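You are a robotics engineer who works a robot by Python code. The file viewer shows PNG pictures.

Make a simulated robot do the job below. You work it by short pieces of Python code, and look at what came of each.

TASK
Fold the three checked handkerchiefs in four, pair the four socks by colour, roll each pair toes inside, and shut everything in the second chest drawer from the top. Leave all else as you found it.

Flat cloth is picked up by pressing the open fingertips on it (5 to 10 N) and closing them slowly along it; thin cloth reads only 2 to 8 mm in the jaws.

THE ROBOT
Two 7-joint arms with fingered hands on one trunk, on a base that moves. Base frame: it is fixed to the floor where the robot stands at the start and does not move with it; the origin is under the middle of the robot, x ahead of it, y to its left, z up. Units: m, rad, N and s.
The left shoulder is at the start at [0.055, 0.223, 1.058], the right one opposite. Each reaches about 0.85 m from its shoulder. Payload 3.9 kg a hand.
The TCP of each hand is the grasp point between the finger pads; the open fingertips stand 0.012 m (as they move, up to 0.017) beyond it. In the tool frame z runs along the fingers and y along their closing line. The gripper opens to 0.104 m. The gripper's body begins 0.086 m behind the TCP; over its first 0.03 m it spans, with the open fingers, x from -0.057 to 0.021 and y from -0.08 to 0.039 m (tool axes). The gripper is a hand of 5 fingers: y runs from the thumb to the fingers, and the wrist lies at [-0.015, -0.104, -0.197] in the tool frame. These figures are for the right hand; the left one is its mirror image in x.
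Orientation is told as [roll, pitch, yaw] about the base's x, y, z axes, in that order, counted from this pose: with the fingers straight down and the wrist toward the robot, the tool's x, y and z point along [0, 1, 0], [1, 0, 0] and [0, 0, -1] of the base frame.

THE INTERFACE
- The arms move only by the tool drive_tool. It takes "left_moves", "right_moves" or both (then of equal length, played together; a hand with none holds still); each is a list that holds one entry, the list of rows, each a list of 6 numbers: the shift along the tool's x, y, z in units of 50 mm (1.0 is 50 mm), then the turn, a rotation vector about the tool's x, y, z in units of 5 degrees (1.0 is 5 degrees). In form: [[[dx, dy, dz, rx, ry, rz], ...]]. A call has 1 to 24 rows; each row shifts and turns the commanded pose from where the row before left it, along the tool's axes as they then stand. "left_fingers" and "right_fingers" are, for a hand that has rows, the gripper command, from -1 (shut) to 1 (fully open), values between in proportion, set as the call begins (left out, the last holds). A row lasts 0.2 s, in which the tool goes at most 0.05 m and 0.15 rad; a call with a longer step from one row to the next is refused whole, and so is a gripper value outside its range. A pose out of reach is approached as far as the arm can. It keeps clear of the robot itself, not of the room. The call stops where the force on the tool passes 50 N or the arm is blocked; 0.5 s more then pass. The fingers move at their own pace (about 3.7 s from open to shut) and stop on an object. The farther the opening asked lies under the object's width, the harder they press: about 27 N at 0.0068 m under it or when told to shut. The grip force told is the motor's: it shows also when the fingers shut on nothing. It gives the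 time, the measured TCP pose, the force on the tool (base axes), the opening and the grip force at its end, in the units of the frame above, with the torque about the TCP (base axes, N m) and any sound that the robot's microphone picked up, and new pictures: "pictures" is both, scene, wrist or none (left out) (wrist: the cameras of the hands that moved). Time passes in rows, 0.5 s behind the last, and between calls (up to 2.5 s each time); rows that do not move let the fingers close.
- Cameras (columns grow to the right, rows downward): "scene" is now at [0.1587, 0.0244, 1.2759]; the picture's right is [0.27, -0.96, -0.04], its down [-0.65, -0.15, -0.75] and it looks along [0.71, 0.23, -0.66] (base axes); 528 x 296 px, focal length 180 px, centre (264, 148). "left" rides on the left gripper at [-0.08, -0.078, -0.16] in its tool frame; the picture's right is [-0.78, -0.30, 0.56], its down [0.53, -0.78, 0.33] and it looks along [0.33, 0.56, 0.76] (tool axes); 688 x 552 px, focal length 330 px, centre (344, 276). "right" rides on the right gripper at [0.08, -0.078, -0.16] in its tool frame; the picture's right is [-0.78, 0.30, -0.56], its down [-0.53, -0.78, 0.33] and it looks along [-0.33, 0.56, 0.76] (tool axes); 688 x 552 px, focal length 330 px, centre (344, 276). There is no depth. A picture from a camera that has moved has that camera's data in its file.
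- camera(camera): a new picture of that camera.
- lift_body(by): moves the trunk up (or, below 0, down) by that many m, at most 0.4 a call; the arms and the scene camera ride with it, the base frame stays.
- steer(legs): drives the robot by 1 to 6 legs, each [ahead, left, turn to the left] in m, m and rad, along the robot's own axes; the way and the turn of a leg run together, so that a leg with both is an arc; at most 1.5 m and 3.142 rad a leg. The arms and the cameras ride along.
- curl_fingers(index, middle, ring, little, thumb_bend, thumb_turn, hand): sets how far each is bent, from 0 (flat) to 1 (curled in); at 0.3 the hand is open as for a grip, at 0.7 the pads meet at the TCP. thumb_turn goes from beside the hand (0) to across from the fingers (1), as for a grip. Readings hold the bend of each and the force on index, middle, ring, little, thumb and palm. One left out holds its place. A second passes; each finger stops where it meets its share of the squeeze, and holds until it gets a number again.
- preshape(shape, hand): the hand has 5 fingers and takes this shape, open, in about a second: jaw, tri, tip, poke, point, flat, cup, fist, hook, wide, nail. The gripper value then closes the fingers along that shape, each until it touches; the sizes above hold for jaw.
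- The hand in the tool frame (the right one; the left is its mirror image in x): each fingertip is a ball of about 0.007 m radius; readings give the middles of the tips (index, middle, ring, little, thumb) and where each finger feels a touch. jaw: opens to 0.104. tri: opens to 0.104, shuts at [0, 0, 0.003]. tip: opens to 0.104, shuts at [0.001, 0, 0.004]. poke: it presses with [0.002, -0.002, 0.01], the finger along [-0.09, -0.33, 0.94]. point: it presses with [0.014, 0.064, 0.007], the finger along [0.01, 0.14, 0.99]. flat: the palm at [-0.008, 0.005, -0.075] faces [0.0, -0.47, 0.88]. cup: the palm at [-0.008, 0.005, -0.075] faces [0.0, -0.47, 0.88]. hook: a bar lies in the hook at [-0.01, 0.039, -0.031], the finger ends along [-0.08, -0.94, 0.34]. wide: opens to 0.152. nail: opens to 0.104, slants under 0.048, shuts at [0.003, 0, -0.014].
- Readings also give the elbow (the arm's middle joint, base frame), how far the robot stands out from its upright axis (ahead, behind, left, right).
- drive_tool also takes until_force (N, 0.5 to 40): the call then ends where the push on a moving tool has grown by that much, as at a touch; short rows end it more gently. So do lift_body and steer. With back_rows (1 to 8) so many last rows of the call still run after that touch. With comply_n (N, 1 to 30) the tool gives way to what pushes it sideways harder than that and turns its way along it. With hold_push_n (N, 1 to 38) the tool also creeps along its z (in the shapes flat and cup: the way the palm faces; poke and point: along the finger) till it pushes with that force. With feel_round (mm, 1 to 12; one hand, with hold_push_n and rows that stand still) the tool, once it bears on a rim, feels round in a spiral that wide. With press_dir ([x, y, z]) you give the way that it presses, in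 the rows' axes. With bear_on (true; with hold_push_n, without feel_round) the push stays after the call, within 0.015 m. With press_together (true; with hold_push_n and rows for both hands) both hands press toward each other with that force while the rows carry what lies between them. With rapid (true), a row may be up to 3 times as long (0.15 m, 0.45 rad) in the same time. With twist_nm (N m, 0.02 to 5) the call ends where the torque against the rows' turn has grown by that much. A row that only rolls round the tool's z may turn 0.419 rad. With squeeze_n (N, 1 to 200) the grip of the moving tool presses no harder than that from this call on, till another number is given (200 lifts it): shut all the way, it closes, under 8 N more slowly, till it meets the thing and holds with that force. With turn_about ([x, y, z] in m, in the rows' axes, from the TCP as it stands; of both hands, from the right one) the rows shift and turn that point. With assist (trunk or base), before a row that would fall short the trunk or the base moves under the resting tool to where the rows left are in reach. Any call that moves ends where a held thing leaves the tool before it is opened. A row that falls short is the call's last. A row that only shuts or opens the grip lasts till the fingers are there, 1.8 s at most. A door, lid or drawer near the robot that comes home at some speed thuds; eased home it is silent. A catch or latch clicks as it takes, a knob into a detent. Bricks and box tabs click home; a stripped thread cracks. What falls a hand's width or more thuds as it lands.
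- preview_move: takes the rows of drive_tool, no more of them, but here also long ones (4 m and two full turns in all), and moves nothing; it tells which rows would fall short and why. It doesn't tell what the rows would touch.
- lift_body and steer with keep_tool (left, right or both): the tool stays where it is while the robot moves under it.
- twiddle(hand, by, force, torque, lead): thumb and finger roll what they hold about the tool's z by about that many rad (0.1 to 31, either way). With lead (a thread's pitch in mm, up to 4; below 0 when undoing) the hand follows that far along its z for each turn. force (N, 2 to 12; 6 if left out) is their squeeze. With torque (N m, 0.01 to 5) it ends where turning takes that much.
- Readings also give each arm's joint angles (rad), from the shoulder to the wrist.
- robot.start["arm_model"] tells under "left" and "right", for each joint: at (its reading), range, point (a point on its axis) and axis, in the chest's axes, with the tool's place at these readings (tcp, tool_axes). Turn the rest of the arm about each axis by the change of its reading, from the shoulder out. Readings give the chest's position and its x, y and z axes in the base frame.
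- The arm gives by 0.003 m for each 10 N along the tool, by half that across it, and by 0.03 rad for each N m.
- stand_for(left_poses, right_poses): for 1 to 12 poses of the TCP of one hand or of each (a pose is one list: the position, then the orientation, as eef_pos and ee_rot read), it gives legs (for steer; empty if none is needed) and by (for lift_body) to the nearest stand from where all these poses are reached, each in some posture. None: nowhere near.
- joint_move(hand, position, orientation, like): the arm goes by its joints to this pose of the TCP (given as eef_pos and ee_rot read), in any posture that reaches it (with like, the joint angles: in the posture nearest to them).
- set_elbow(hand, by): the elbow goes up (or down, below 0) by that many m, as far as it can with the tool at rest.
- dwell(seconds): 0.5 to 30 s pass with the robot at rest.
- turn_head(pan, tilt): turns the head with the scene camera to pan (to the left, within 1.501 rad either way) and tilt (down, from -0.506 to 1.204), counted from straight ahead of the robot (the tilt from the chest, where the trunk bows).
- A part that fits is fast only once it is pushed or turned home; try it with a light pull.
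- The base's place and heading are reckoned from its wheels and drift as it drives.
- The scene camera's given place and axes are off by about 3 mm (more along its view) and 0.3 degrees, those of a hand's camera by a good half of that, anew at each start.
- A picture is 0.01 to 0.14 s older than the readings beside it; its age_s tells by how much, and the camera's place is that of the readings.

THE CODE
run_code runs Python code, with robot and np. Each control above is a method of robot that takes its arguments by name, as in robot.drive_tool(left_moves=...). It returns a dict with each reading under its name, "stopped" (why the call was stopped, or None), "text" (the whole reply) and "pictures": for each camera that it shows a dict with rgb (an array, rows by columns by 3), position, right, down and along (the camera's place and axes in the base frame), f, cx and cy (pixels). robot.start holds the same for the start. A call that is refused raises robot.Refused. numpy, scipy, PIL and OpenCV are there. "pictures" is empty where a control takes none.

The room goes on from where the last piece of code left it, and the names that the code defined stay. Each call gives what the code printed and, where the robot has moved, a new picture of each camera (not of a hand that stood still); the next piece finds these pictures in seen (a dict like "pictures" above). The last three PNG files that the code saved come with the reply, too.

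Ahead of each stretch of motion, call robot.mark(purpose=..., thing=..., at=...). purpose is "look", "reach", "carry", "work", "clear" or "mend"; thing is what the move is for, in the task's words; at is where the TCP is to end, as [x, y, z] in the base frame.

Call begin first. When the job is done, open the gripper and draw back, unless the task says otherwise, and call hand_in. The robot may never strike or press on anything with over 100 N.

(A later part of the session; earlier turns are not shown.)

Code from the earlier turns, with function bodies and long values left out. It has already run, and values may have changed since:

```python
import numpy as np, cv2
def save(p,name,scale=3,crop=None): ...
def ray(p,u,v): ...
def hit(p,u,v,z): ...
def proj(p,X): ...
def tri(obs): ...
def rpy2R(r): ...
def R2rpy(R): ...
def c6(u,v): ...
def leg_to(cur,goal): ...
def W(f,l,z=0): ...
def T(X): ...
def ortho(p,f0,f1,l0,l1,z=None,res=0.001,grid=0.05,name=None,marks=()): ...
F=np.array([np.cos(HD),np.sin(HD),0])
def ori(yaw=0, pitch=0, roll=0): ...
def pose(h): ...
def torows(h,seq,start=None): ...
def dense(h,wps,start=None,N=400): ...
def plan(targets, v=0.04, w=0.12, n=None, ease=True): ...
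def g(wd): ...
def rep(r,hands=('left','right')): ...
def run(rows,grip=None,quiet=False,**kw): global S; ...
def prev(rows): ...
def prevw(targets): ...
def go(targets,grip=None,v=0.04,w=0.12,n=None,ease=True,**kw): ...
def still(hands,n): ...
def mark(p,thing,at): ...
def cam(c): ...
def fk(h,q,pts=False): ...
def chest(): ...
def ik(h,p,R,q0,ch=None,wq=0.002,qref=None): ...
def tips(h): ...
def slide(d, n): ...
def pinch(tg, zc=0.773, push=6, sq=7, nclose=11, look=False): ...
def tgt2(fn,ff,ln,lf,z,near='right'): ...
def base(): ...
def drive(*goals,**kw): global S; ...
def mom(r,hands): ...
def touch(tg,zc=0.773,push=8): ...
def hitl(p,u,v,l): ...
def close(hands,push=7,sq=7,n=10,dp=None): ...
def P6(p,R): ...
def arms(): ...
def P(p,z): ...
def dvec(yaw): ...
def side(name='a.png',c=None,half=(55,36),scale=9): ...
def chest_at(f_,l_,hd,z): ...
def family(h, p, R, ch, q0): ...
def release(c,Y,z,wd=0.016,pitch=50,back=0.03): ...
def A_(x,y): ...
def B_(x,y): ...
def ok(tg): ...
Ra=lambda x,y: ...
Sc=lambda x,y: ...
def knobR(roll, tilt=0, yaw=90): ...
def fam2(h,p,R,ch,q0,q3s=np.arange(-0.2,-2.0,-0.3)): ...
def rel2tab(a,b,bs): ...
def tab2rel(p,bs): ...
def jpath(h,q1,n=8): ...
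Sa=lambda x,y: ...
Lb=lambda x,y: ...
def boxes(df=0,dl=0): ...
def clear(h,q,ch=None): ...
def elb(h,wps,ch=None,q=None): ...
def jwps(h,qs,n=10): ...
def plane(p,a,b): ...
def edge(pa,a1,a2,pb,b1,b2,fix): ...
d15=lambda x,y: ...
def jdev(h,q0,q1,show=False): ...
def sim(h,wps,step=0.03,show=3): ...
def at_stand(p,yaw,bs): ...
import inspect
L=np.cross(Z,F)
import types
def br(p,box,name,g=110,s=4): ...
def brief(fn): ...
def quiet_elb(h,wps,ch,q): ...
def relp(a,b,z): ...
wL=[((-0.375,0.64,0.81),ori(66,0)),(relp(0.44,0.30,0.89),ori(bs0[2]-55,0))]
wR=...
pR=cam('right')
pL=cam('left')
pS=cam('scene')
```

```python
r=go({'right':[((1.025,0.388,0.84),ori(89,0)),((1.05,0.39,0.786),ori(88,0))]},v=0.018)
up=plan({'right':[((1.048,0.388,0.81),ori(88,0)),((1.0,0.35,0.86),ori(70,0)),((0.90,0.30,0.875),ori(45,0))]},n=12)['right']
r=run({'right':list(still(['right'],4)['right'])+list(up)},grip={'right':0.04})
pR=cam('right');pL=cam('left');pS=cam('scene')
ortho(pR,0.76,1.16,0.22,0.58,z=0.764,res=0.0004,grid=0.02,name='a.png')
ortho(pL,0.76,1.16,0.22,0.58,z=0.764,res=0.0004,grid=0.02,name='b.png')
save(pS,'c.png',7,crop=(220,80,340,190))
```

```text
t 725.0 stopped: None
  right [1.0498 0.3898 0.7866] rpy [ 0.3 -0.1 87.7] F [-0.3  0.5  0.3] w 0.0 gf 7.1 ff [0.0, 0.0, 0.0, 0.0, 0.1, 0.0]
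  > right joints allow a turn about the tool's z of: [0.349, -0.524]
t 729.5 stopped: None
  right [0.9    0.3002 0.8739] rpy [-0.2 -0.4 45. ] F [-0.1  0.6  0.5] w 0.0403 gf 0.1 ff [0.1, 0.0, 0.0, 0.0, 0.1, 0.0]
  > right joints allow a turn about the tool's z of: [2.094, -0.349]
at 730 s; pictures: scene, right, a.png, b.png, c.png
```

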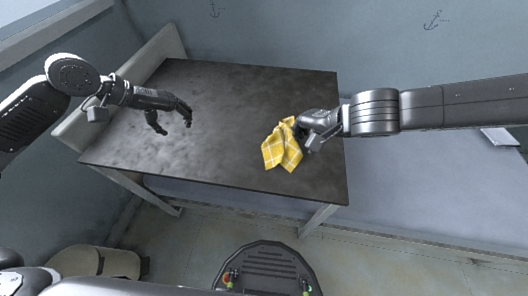

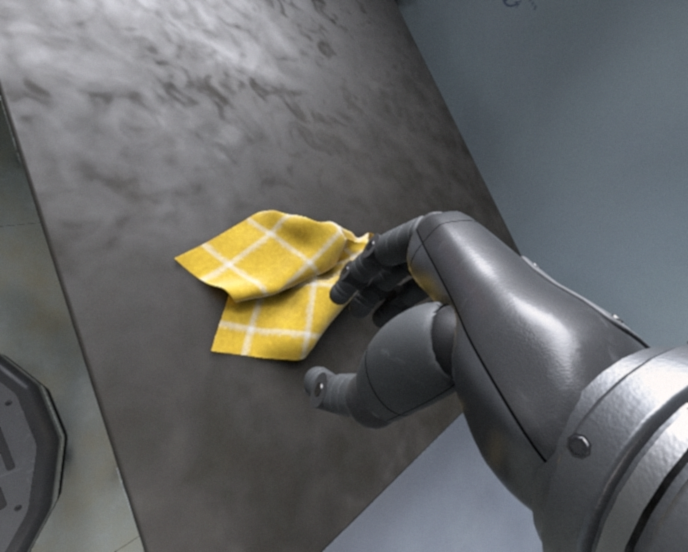

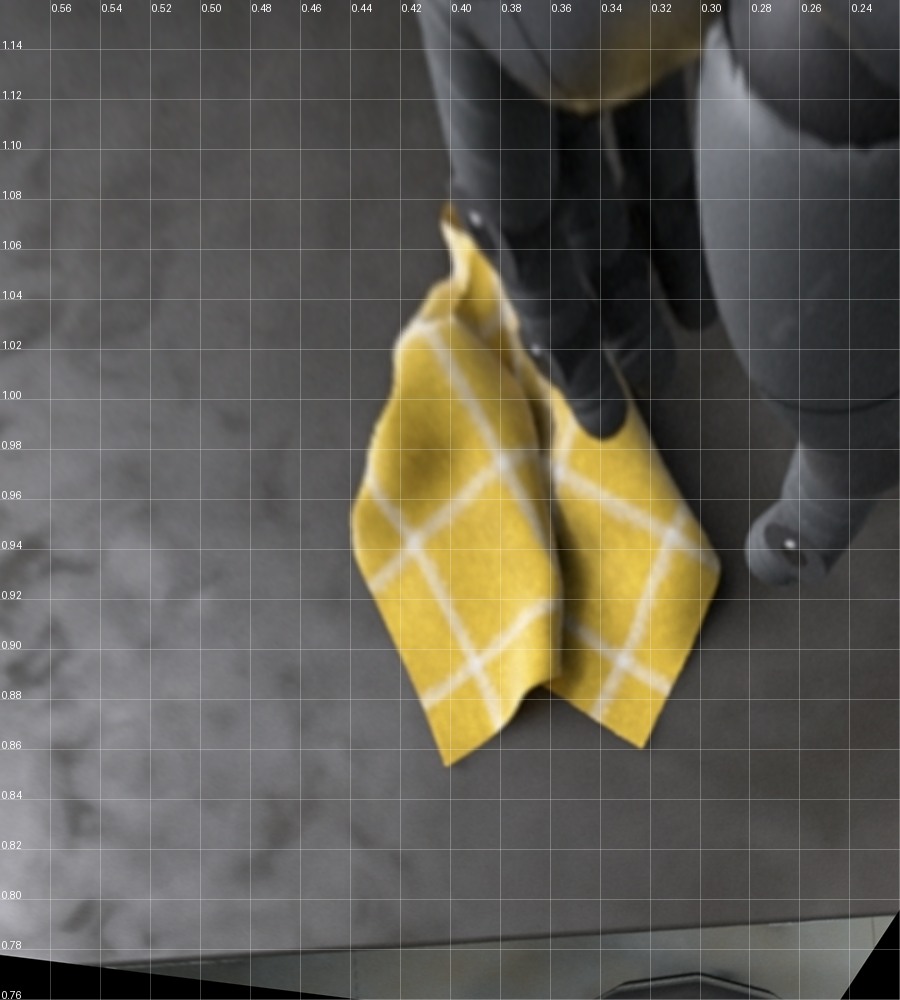

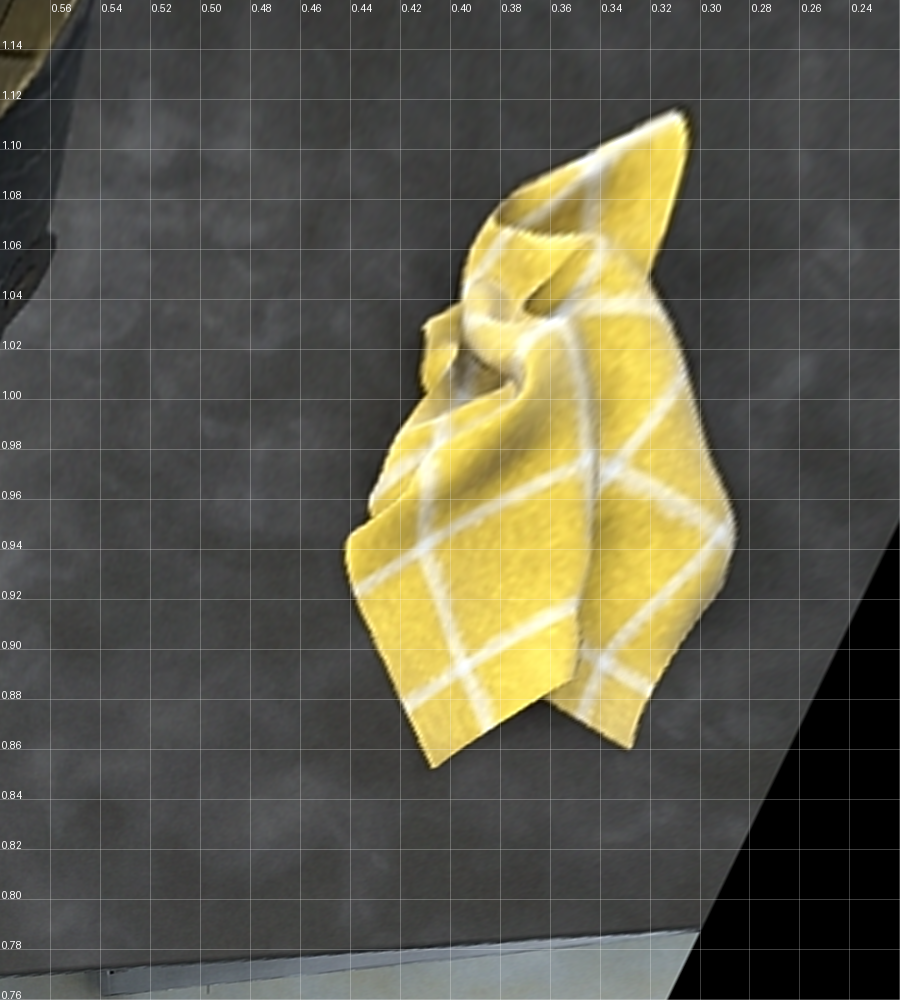

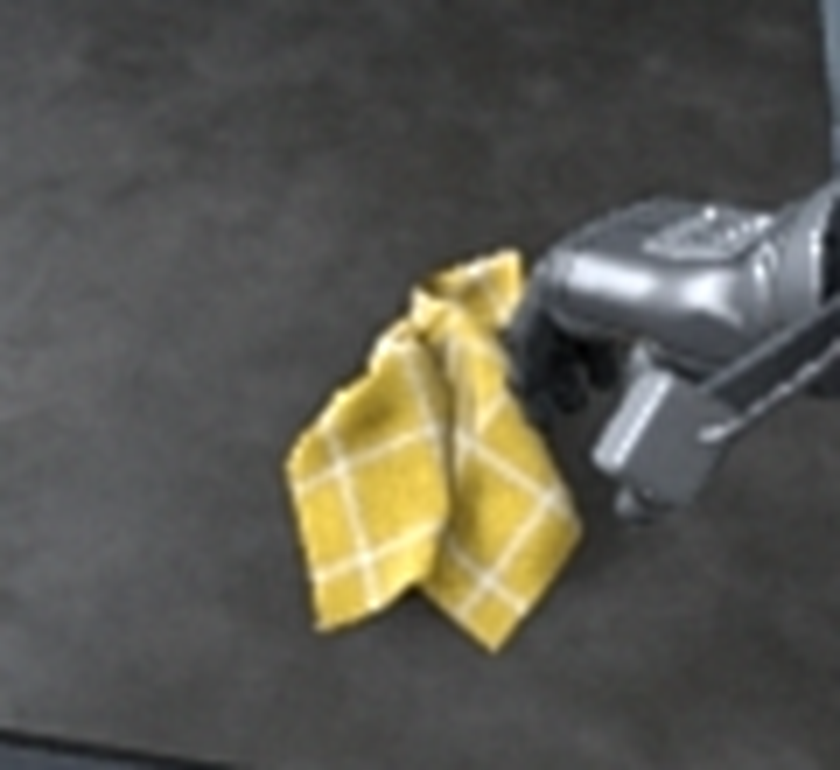

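```python
R00=ori(0,0,0)
def ypr(M):
    y=np.array([M[:,1]@F,M[:,1]@L,M[2,1]]);x=np.array([M[:,0]@F,M[:,0]@L,M[2,0]])
    return np.round([np.degrees(np.arctan2(y[1],y[0])),np.degrees(np.arcsin(y[2])),np.degrees(np.arcsin(x[2]))],1)
for k_,v_ in list(globals().items()):
    if k_.startswith('_') : continue
    if isinstance(v_,np.ndarray) and v_.shape==(3,3) and abs(np.linalg.det(v_)-1)<1e-3: print(k_,ypr(v_),end='; ')
print()
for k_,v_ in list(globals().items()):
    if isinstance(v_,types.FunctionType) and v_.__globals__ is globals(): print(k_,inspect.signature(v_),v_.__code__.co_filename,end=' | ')
print()
for k_,v_ in list(globals().items()):
    if isinstance(v_,(float,int)) and not k_.startswith('_'): print(k_,round(v_,4),end='; ')
    elif isinstance(v_,(np.ndarray,tuple)) and len(np.shape(v_) if isinstance(v_,np.ndarray) else (1,))==1 and len(v_) in (2,3):
        try: print(k_,np.round(np.array(v_,float),3),end='; ')
        except Exception: pass
```

```text
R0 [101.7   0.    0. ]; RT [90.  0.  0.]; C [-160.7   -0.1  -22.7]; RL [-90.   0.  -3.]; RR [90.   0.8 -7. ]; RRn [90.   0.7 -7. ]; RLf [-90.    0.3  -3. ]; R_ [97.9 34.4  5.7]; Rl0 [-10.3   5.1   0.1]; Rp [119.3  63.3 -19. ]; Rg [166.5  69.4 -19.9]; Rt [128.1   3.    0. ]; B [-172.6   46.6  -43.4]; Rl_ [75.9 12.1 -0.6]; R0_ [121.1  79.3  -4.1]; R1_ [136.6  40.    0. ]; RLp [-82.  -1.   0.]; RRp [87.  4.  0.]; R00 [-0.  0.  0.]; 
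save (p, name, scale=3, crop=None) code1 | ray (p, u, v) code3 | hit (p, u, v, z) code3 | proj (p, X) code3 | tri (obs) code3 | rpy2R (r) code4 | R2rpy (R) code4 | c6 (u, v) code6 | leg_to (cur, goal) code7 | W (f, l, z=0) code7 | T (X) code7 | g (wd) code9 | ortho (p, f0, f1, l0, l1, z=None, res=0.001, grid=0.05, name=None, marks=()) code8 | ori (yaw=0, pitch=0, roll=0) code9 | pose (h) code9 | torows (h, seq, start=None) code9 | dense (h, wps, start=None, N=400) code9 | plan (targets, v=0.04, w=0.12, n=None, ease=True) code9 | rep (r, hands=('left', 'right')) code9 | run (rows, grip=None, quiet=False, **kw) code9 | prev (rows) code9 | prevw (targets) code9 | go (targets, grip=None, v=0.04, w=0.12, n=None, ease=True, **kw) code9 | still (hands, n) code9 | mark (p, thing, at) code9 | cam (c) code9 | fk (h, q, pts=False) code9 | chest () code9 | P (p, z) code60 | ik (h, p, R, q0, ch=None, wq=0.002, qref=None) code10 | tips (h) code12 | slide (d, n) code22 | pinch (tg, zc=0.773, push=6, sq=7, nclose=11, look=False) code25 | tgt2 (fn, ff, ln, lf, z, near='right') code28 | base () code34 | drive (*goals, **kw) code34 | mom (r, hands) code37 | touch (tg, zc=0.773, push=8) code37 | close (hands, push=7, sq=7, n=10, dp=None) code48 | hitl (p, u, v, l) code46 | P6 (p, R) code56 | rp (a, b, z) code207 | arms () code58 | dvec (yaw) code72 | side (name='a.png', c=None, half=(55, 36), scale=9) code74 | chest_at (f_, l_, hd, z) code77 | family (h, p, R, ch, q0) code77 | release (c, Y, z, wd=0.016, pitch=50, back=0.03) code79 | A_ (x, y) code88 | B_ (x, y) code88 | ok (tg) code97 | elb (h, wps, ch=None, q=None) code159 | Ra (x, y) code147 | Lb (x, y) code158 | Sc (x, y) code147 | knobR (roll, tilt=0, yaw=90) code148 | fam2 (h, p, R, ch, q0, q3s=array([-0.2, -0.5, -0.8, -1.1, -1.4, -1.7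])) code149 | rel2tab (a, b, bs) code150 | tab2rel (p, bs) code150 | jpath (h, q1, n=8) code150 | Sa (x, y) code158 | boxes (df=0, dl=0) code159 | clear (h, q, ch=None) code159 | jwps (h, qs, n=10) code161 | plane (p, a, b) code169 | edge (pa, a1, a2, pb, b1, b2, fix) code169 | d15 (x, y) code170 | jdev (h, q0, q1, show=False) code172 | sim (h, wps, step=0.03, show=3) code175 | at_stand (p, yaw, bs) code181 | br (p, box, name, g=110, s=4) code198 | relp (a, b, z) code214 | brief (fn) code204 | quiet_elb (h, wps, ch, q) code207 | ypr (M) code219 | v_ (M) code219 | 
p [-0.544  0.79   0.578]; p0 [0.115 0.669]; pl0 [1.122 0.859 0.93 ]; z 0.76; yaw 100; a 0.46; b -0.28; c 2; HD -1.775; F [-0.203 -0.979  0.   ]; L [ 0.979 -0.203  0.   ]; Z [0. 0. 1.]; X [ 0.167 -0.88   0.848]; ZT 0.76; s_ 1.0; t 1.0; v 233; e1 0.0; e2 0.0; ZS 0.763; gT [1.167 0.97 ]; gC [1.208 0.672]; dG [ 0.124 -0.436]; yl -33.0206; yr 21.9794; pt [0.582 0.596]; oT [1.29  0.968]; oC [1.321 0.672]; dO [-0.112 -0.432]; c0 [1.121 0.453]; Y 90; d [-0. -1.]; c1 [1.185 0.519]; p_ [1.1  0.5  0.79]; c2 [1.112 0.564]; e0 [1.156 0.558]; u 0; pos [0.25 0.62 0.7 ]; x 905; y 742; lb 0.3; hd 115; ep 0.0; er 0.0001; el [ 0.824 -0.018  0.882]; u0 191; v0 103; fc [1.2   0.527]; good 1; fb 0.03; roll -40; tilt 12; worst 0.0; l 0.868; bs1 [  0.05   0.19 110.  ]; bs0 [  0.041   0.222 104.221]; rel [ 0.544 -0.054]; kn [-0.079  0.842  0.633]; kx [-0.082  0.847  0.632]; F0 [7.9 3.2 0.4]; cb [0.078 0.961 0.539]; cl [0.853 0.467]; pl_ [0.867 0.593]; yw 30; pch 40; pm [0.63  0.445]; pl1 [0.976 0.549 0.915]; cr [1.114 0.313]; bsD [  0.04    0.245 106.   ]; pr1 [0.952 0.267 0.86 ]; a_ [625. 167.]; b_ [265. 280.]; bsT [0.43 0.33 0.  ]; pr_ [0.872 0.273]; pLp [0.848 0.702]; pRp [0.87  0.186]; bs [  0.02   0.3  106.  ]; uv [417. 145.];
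at 730 s; pictures: none, as the robot has not moved
```

```python
RRp=ori(15,0.6);pRp=(0.890,0.329)
tg={'right':[((0.892,0.325,0.81),ori(19,0.6)),((*pRp,0.781),RRp)],'left':[((0.86,0.61,0.87),ori(-45,0)),((0.86,0.57,0.85),ori(-40,0))]}
assert ok(tg)
mark('mend','yellow handkerchief: take its right corner',(*pRp,0.773))
r=go(tg,grip={'right':0.026,'left':0.026},v=0.02)
r=touch({'right':(pRp,RRp)},zc=0.7725,push=7)
print(tips('right'))
pR=cam('right');pL=cam('left')
save(pR,'a.png',3,crop=(180,200,470,470))
ortho(pL,0.80,1.0,0.26,0.48,z=0.764,res=0.0003,grid=0.02,name='b.png')
```

```text
t 731.6 stopped: None
  right [0.8897 0.3289 0.7811] rpy [-0.2 -0.5 14.9] F [-0.2  0.6  0.3] w 0.0272 gf 0.0 ff [0.1, 0.0, 0.1, 0.0, 0.1, 0.1]
  left [0.8598 0.5699 0.8503] rpy [  0.   -0.1 -40.2] F [-0.   0.2  0.7] w 0.0282 gf 0.1 ff [0.1, 0.0, 0.0, 0.0, 0.0, 0.1]
  > left joints allow a turn about the tool's z of: [3.316, -2.443]
  > right joints allow a turn about the tool's z of: [1.571, -1.047]
t 732.7 stopped: None
  right [0.89   0.3295 0.7723] rpy [ 0.  -0.4 15. ] F [-1.  -0.6 10.4] w 0.0279 gf 0.1 ff [0.0, 0.1, 0.0, 0.0, 3.4, 0.1]
  > left_mean force: [0.26, -0.34, 0.49]
  > right_mean force: [-0.24, 1.05, 11.35]
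  > right_touch: [-, -, -, -, [0.0023, -0.0249, 0.0124]]
  > right joints allow a turn about the tool's z of: [1.571, -1.047]
  right Fz 10.4 M tool [ 0.2  -0.11  0.03] tip z [0.7677 0.7679 0.771  0.7842 0.7693]
[[0.9082 0.3409 0.7677]
 [0.9121 0.3233 0.7679]
 [0.9174 0.3089 0.771 ]
 [0.9233 0.294  0.7842]
 [0.8687 0.3222 0.7693]]
at 733 s; pictures: scene, right, left, a.png, b.png
```

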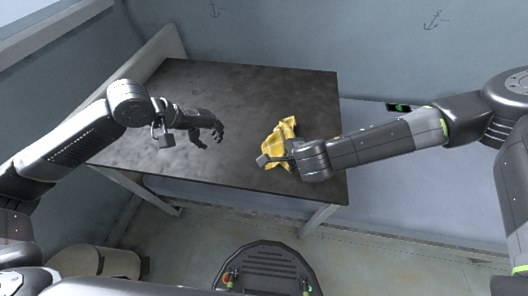

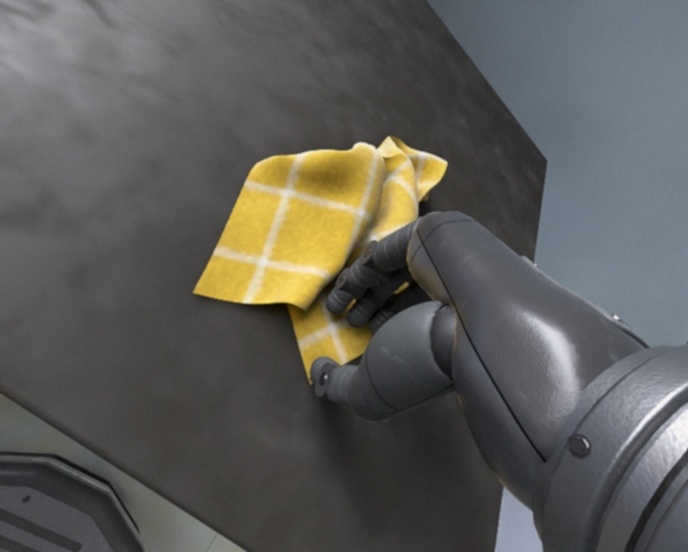

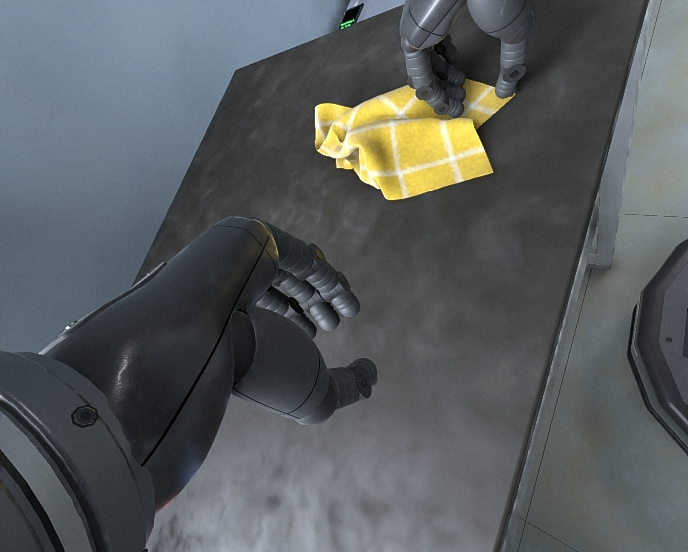

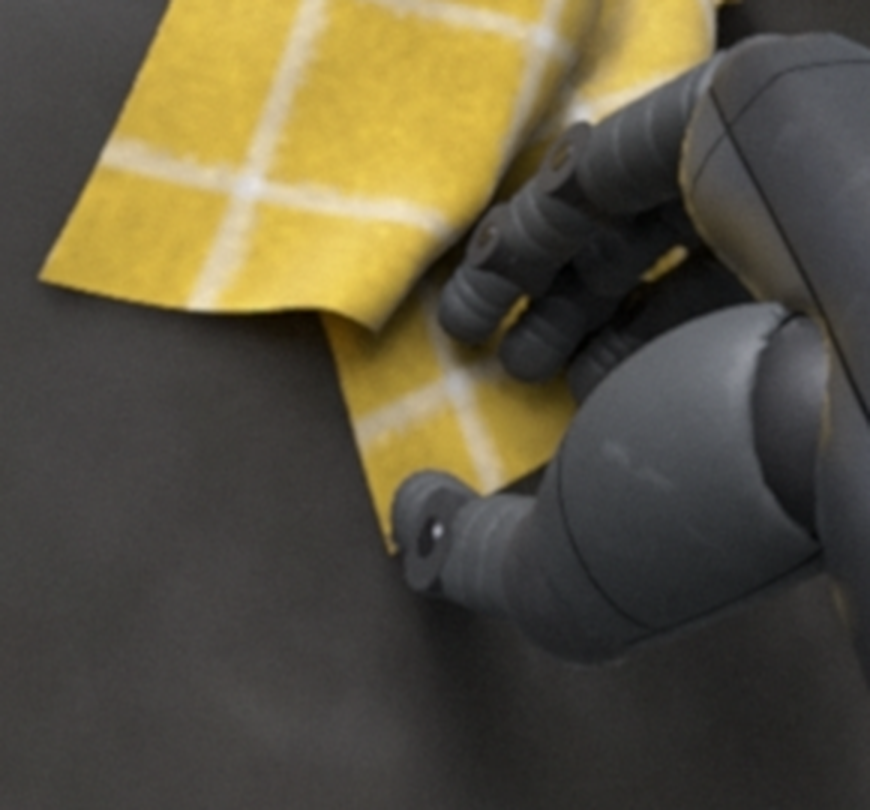

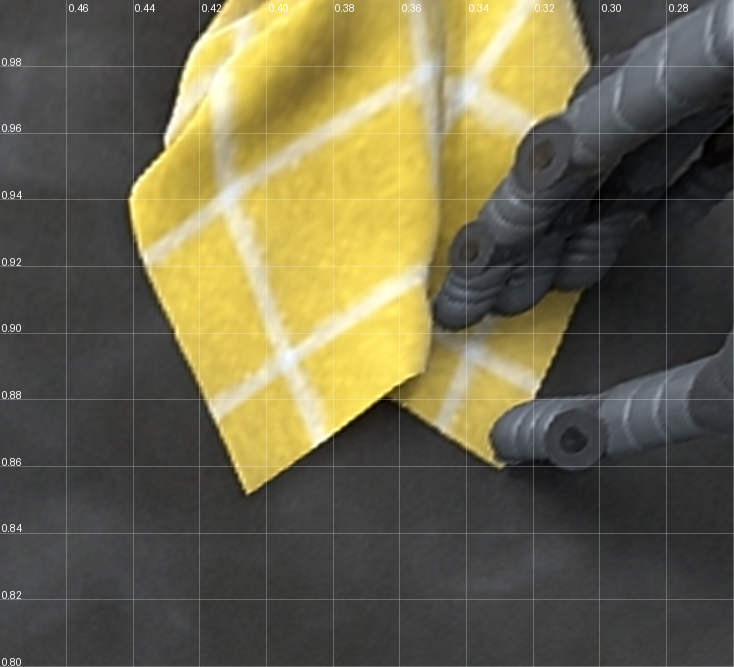

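```python
r=close(['right'],push=7,sq=7,n=8,dp={'right':2})
r=go({'right':[((0.888,0.322,0.792),ori(17,0))]},v=0.008)
pR=cam('right');pL=cam('left')
save(pR,'a.png',3,crop=(180,200,470,470));save(pL,'b.png',4,crop=(360,20,580,220))
```

```text
t 734.9 stopped: None
  right [0.8893 0.3297 0.7733] rpy [ 0.1 -2.5 15.2] F [-2.   1.1  6.6] w 0.0 gf 6.9 ff [0.0, 0.0, 0.0, 0.0, 0.1, 0.1]
  > left_mean force: [0.28, -0.46, 0.6]
  > right_mean force: [0.57, 1.95, 7.56]
  > right joints allow a turn about the tool's z of: [1.396, -1.047]
right [[0.0073, 0.0029, 0.0032], [-0.0112, -0.0005, 0.0042], [-0.0007, -0.004, 0.0041]]
t 736.3 stopped: None
  right [0.889  0.3208 0.7889] rpy [ 0.  -0.1 16.9] F [-0.   0.7  0.3] w 0.0 gf 2.9 ff [0.0, 0.0, 0.0, 0.0, 0.0, 0.0]
  > right joints allow a turn about the tool's z of: [1.571, -1.047]
at 736 s; pictures: scene, right, a.png, b.png
```

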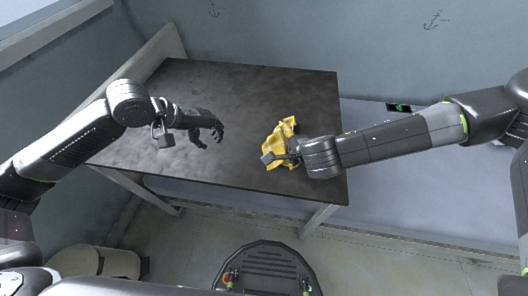

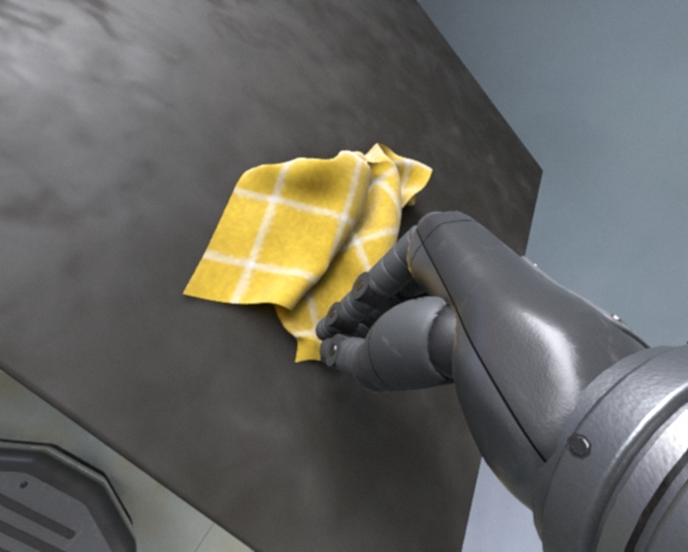

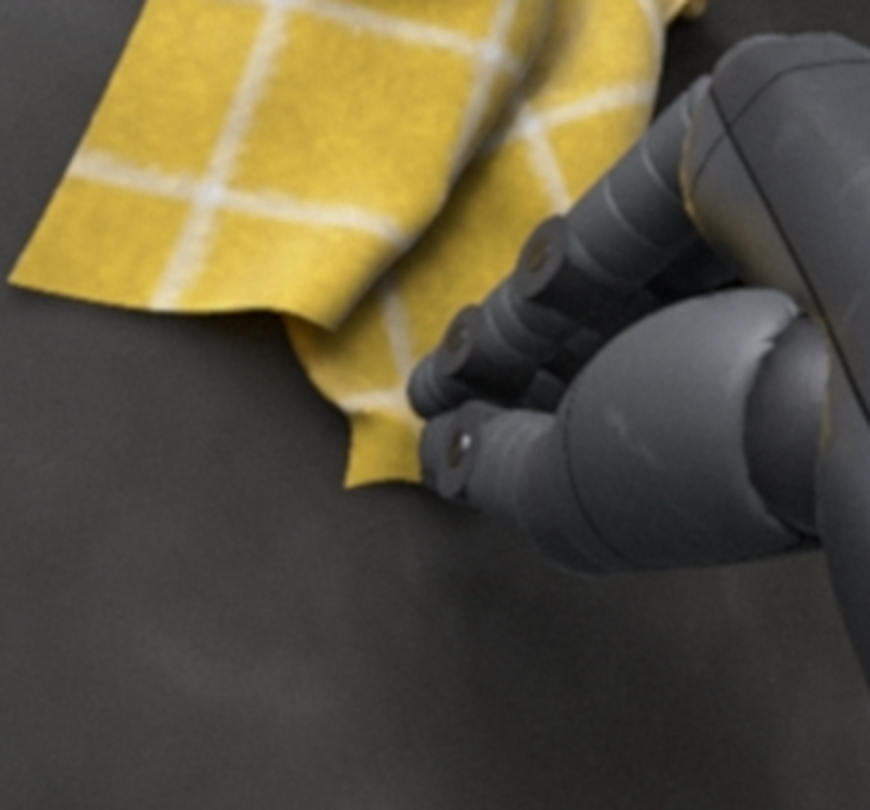

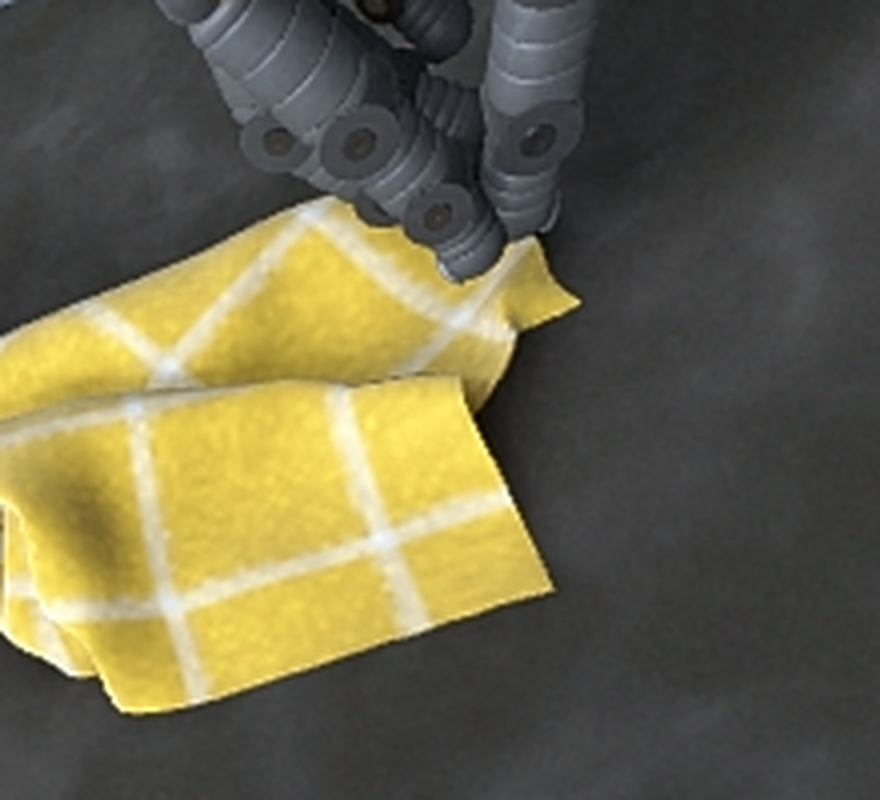

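```python
tg={'right':[((0.875,0.275,0.795),ori(30,0)),((0.868,0.215,0.795),ori(45,0))],'left':[((0.862,0.53,0.84),ori(-35,0)),((0.865,0.475,0.825),ori(-30,0))]}
assert ok(tg)
mark('mend','yellow handkerchief: open its pleat',(0.868,0.215,0.795))
r=go(tg,v=0.014)
pR=cam('right');pL=cam('left')
save(pR,'a.png',2,crop=(100,100,520,470))
ortho(pL,0.78,1.14,0.16,0.50,z=0.764,res=0.0004,grid=0.02,name='b.png')
ortho(pR,0.78,1.14,0.16,0.50,z=0.764,res=0.0004,grid=0.02,name='c.png')
```

```text
t 741.7 stopped: None
  right [0.8677 0.2148 0.7952] rpy [ 0.2  0.  44.8] F [0.1 0.8 0.2] w 0.0 gf 3.9 ff [0.0, 0.1, 0.0, 0.0, 0.0, 0.1]
  left [0.8649 0.4744 0.8253] rpy [ -0.1   0.2 -30.1] F [0.6 0.5 0.6] w 0.0282 gf 0.0 ff [0.0, 0.0, 0.0, 0.0, 0.0, 0.0]
  > left joints allow a turn about the tool's z of: [3.665, -0.873]
  > right joints allow a turn about the tool's z of: [1.92, -0.349]
at 742 s; pictures: scene, right, left, a.png, b.png, c.png
```

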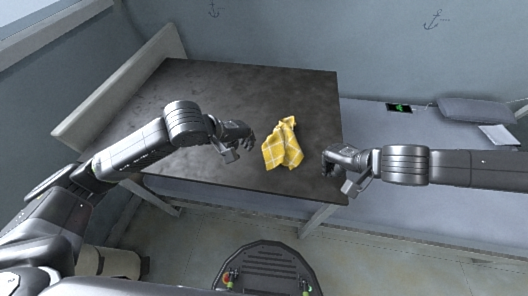

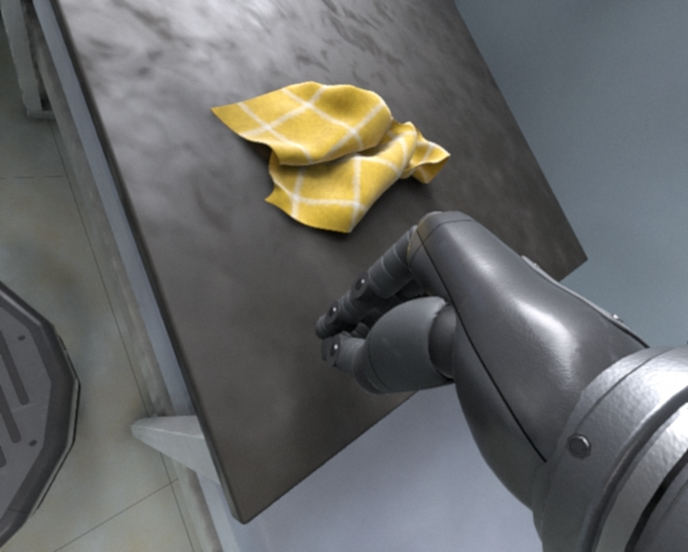

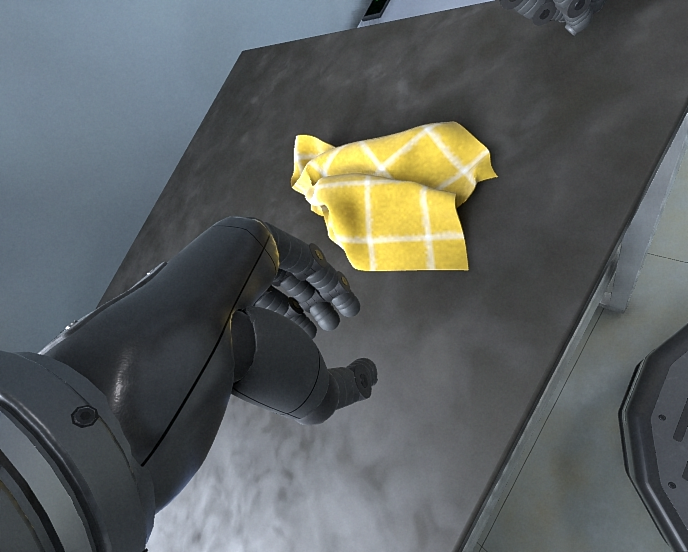

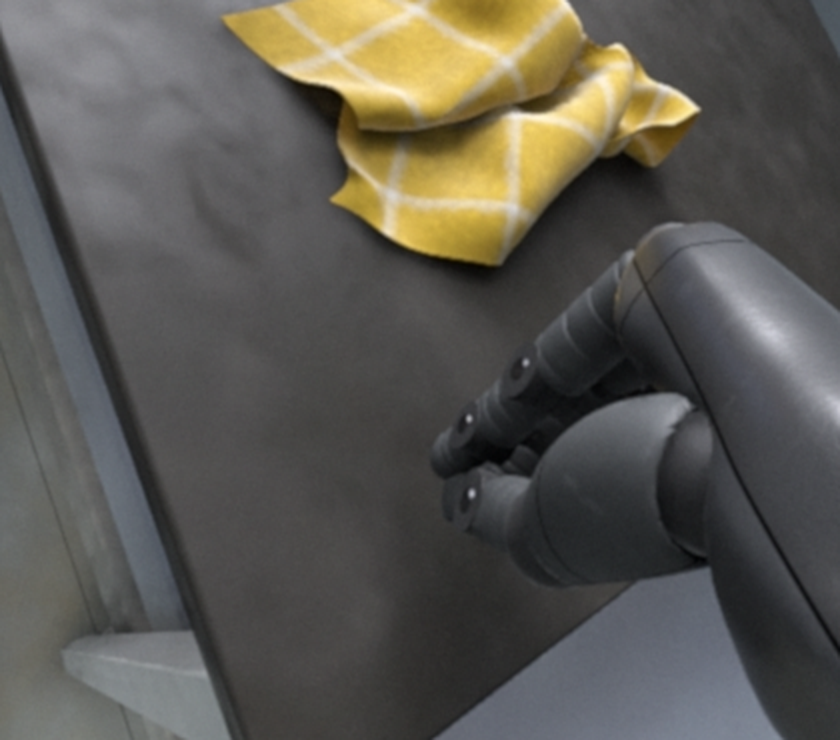

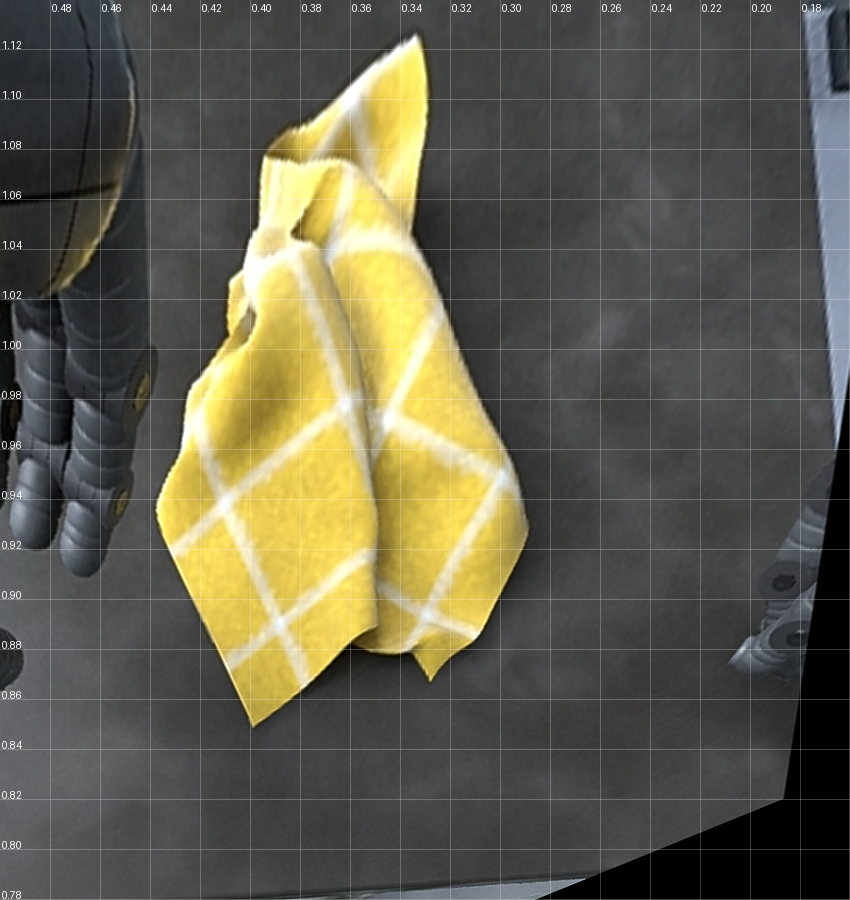

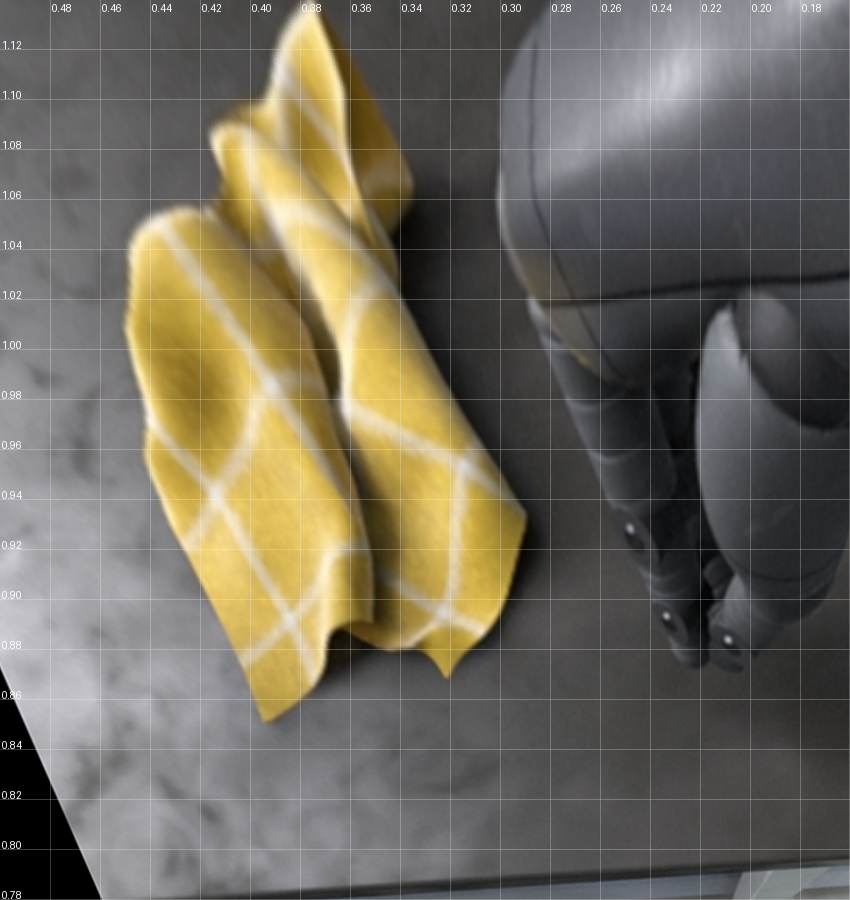

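```python
def tp(xy,yaw,pitch,zt=0.7695,wd=0.05):
    Rm=ori(yaw,pitch)
    X=W(xy[0],xy[1],zt)+Rm[:,1]*(wd/2+0.0085)-Rm[:,2]*0.002
    return (tuple(T(X)),Rm)
a0=tp((0.866,0.393),-42,18,0.779)
tg={'left':[tp((0.862,0.41),-38,12,0.803),a0]}
wipe=[tp((0.858,0.44),-52,17),tp((0.848,0.505),-66,13)]
assert ok({'left':tg['left']+wipe})
mark('mend','yellow handkerchief: slide its left corner out',wipe[-1][0])
r=go(tg,grip={'left':0.05},v=0.016)
a1=tp((0.866,0.393),-42,18)
r=touch({'left':(a1[0][:2],a1[1])},zc=a1[0][2],push=4)
print(tips('left'))
pR=cam('right');pL=cam('left')
save(pL,'a.png',2.5,crop=(250,150,650,520));save(pR,'b.png',3,crop=(150,50,470,260))
```

```text
t 746.1 stopped: None
  left [0.89   0.3726 0.7905] rpy [  0.5 -18.  -41.8] F [-0.1 -0.4  0.4] w 0.0493 gf 0.0 ff [0.1, 0.0, 0.0, 0.0, 0.0, 0.1]
  > left joints allow a turn about the tool's z of: [3.84, -1.571]
t 747.4 stopped: None
  left [0.8896 0.3714 0.7823] rpy [ -0.3 -18.  -42. ] F [-1.   0.5  6.8] w 0.0495 gf 0.0 ff [0.2, 0.0, 0.0, 0.0, 0.6, 0.0]
  > left_mean force: [0.69, 0.89, 5.53]
  > left_touch: [-, -, -, -, [-0.0032, -0.0361, 0.0122]]
  > right_mean force: [0.69, -0.22, 0.37]
  > left joints allow a turn about the tool's z of: [3.84, -1.745]
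  left Fz 6.8 M tool [ 0.28  0.04 -0.03] tip z [0.7888 0.788  0.7918 0.8037 0.7701]
[[0.9087 0.3455 0.7888]
 [0.9211 0.358  0.788 ]
 [0.9318 0.3708 0.7918]
 [0.9396 0.3842 0.8037]
 [0.8677 0.3918 0.7701]]
at 748 s; pictures: scene, left, a.png, b.png
```

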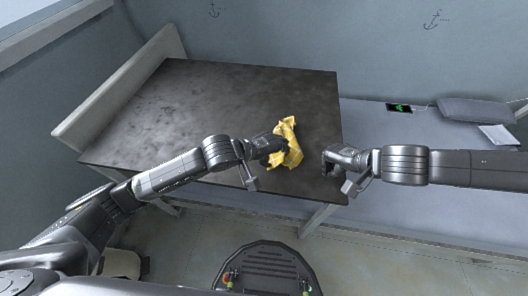

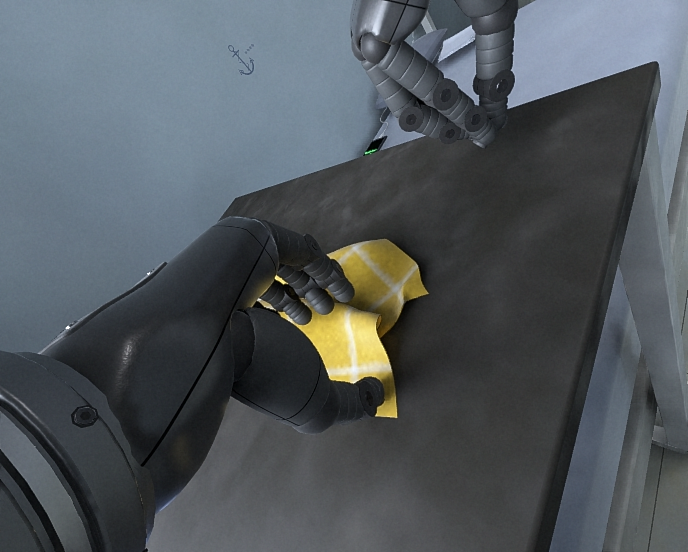

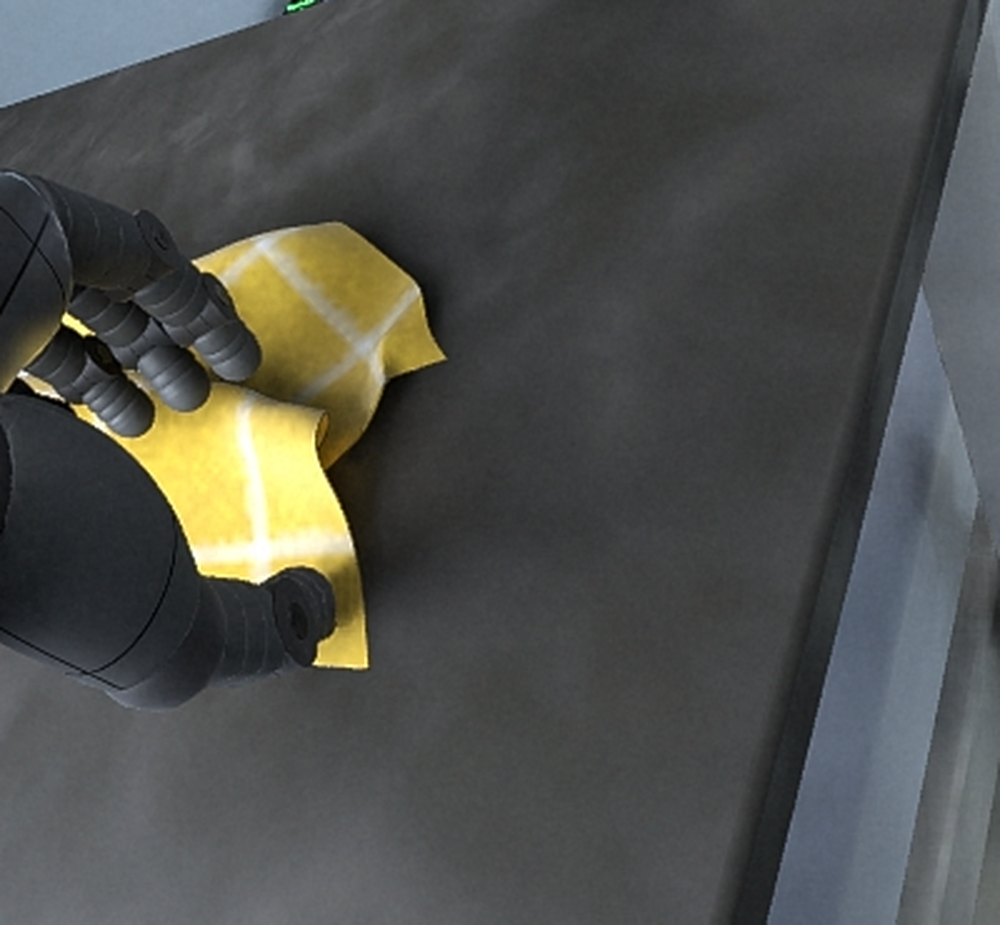

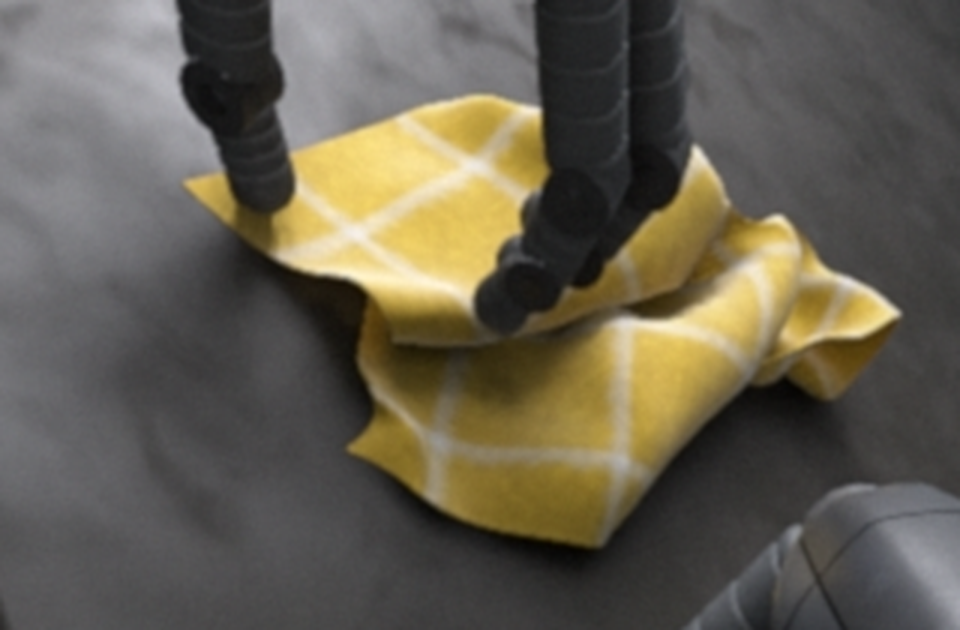

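```python
wipe=[tp((0.860,0.44),-52,17,0.770),tp((0.850,0.515),-66,13,0.770)]
r=go({'left':wipe},v=0.012,hold_push_n=4)
print(tips('left'))
pR=cam('right');pL=cam('left');pS=cam('scene')
ortho(pL,0.78,1.14,0.22,0.58,z=0.764,res=0.0004,grid=0.02,name='b.png')
ortho(pR,0.78,1.14,0.22,0.58,z=0.764,res=0.0004,grid=0.02,name='c.png')
```

```text
t 752.6 stopped: None
  left [0.8645 0.4832 0.78  ] rpy [  0.2 -12.9 -65.8] F [ 1.2 -3.1 11.6] w 0.0524 gf 0.1 ff [0.0, 0.0, 0.0, 0.1, 2.1, 0.1]
  > left_touch: [-, -, -, -, [-0.0033, -0.0396, 0.0119]]
  > left joints allow a turn about the tool's z of: [2.967, -1.92]
[[0.8718 0.4514 0.7836]
 [0.888  0.4579 0.7829]
 [0.9032 0.465  0.7868]
 [0.916  0.4732 0.7991]
 [0.8518 0.5139 0.7691]]
at 753 s; pictures: scene, left, b.png, c.png
```

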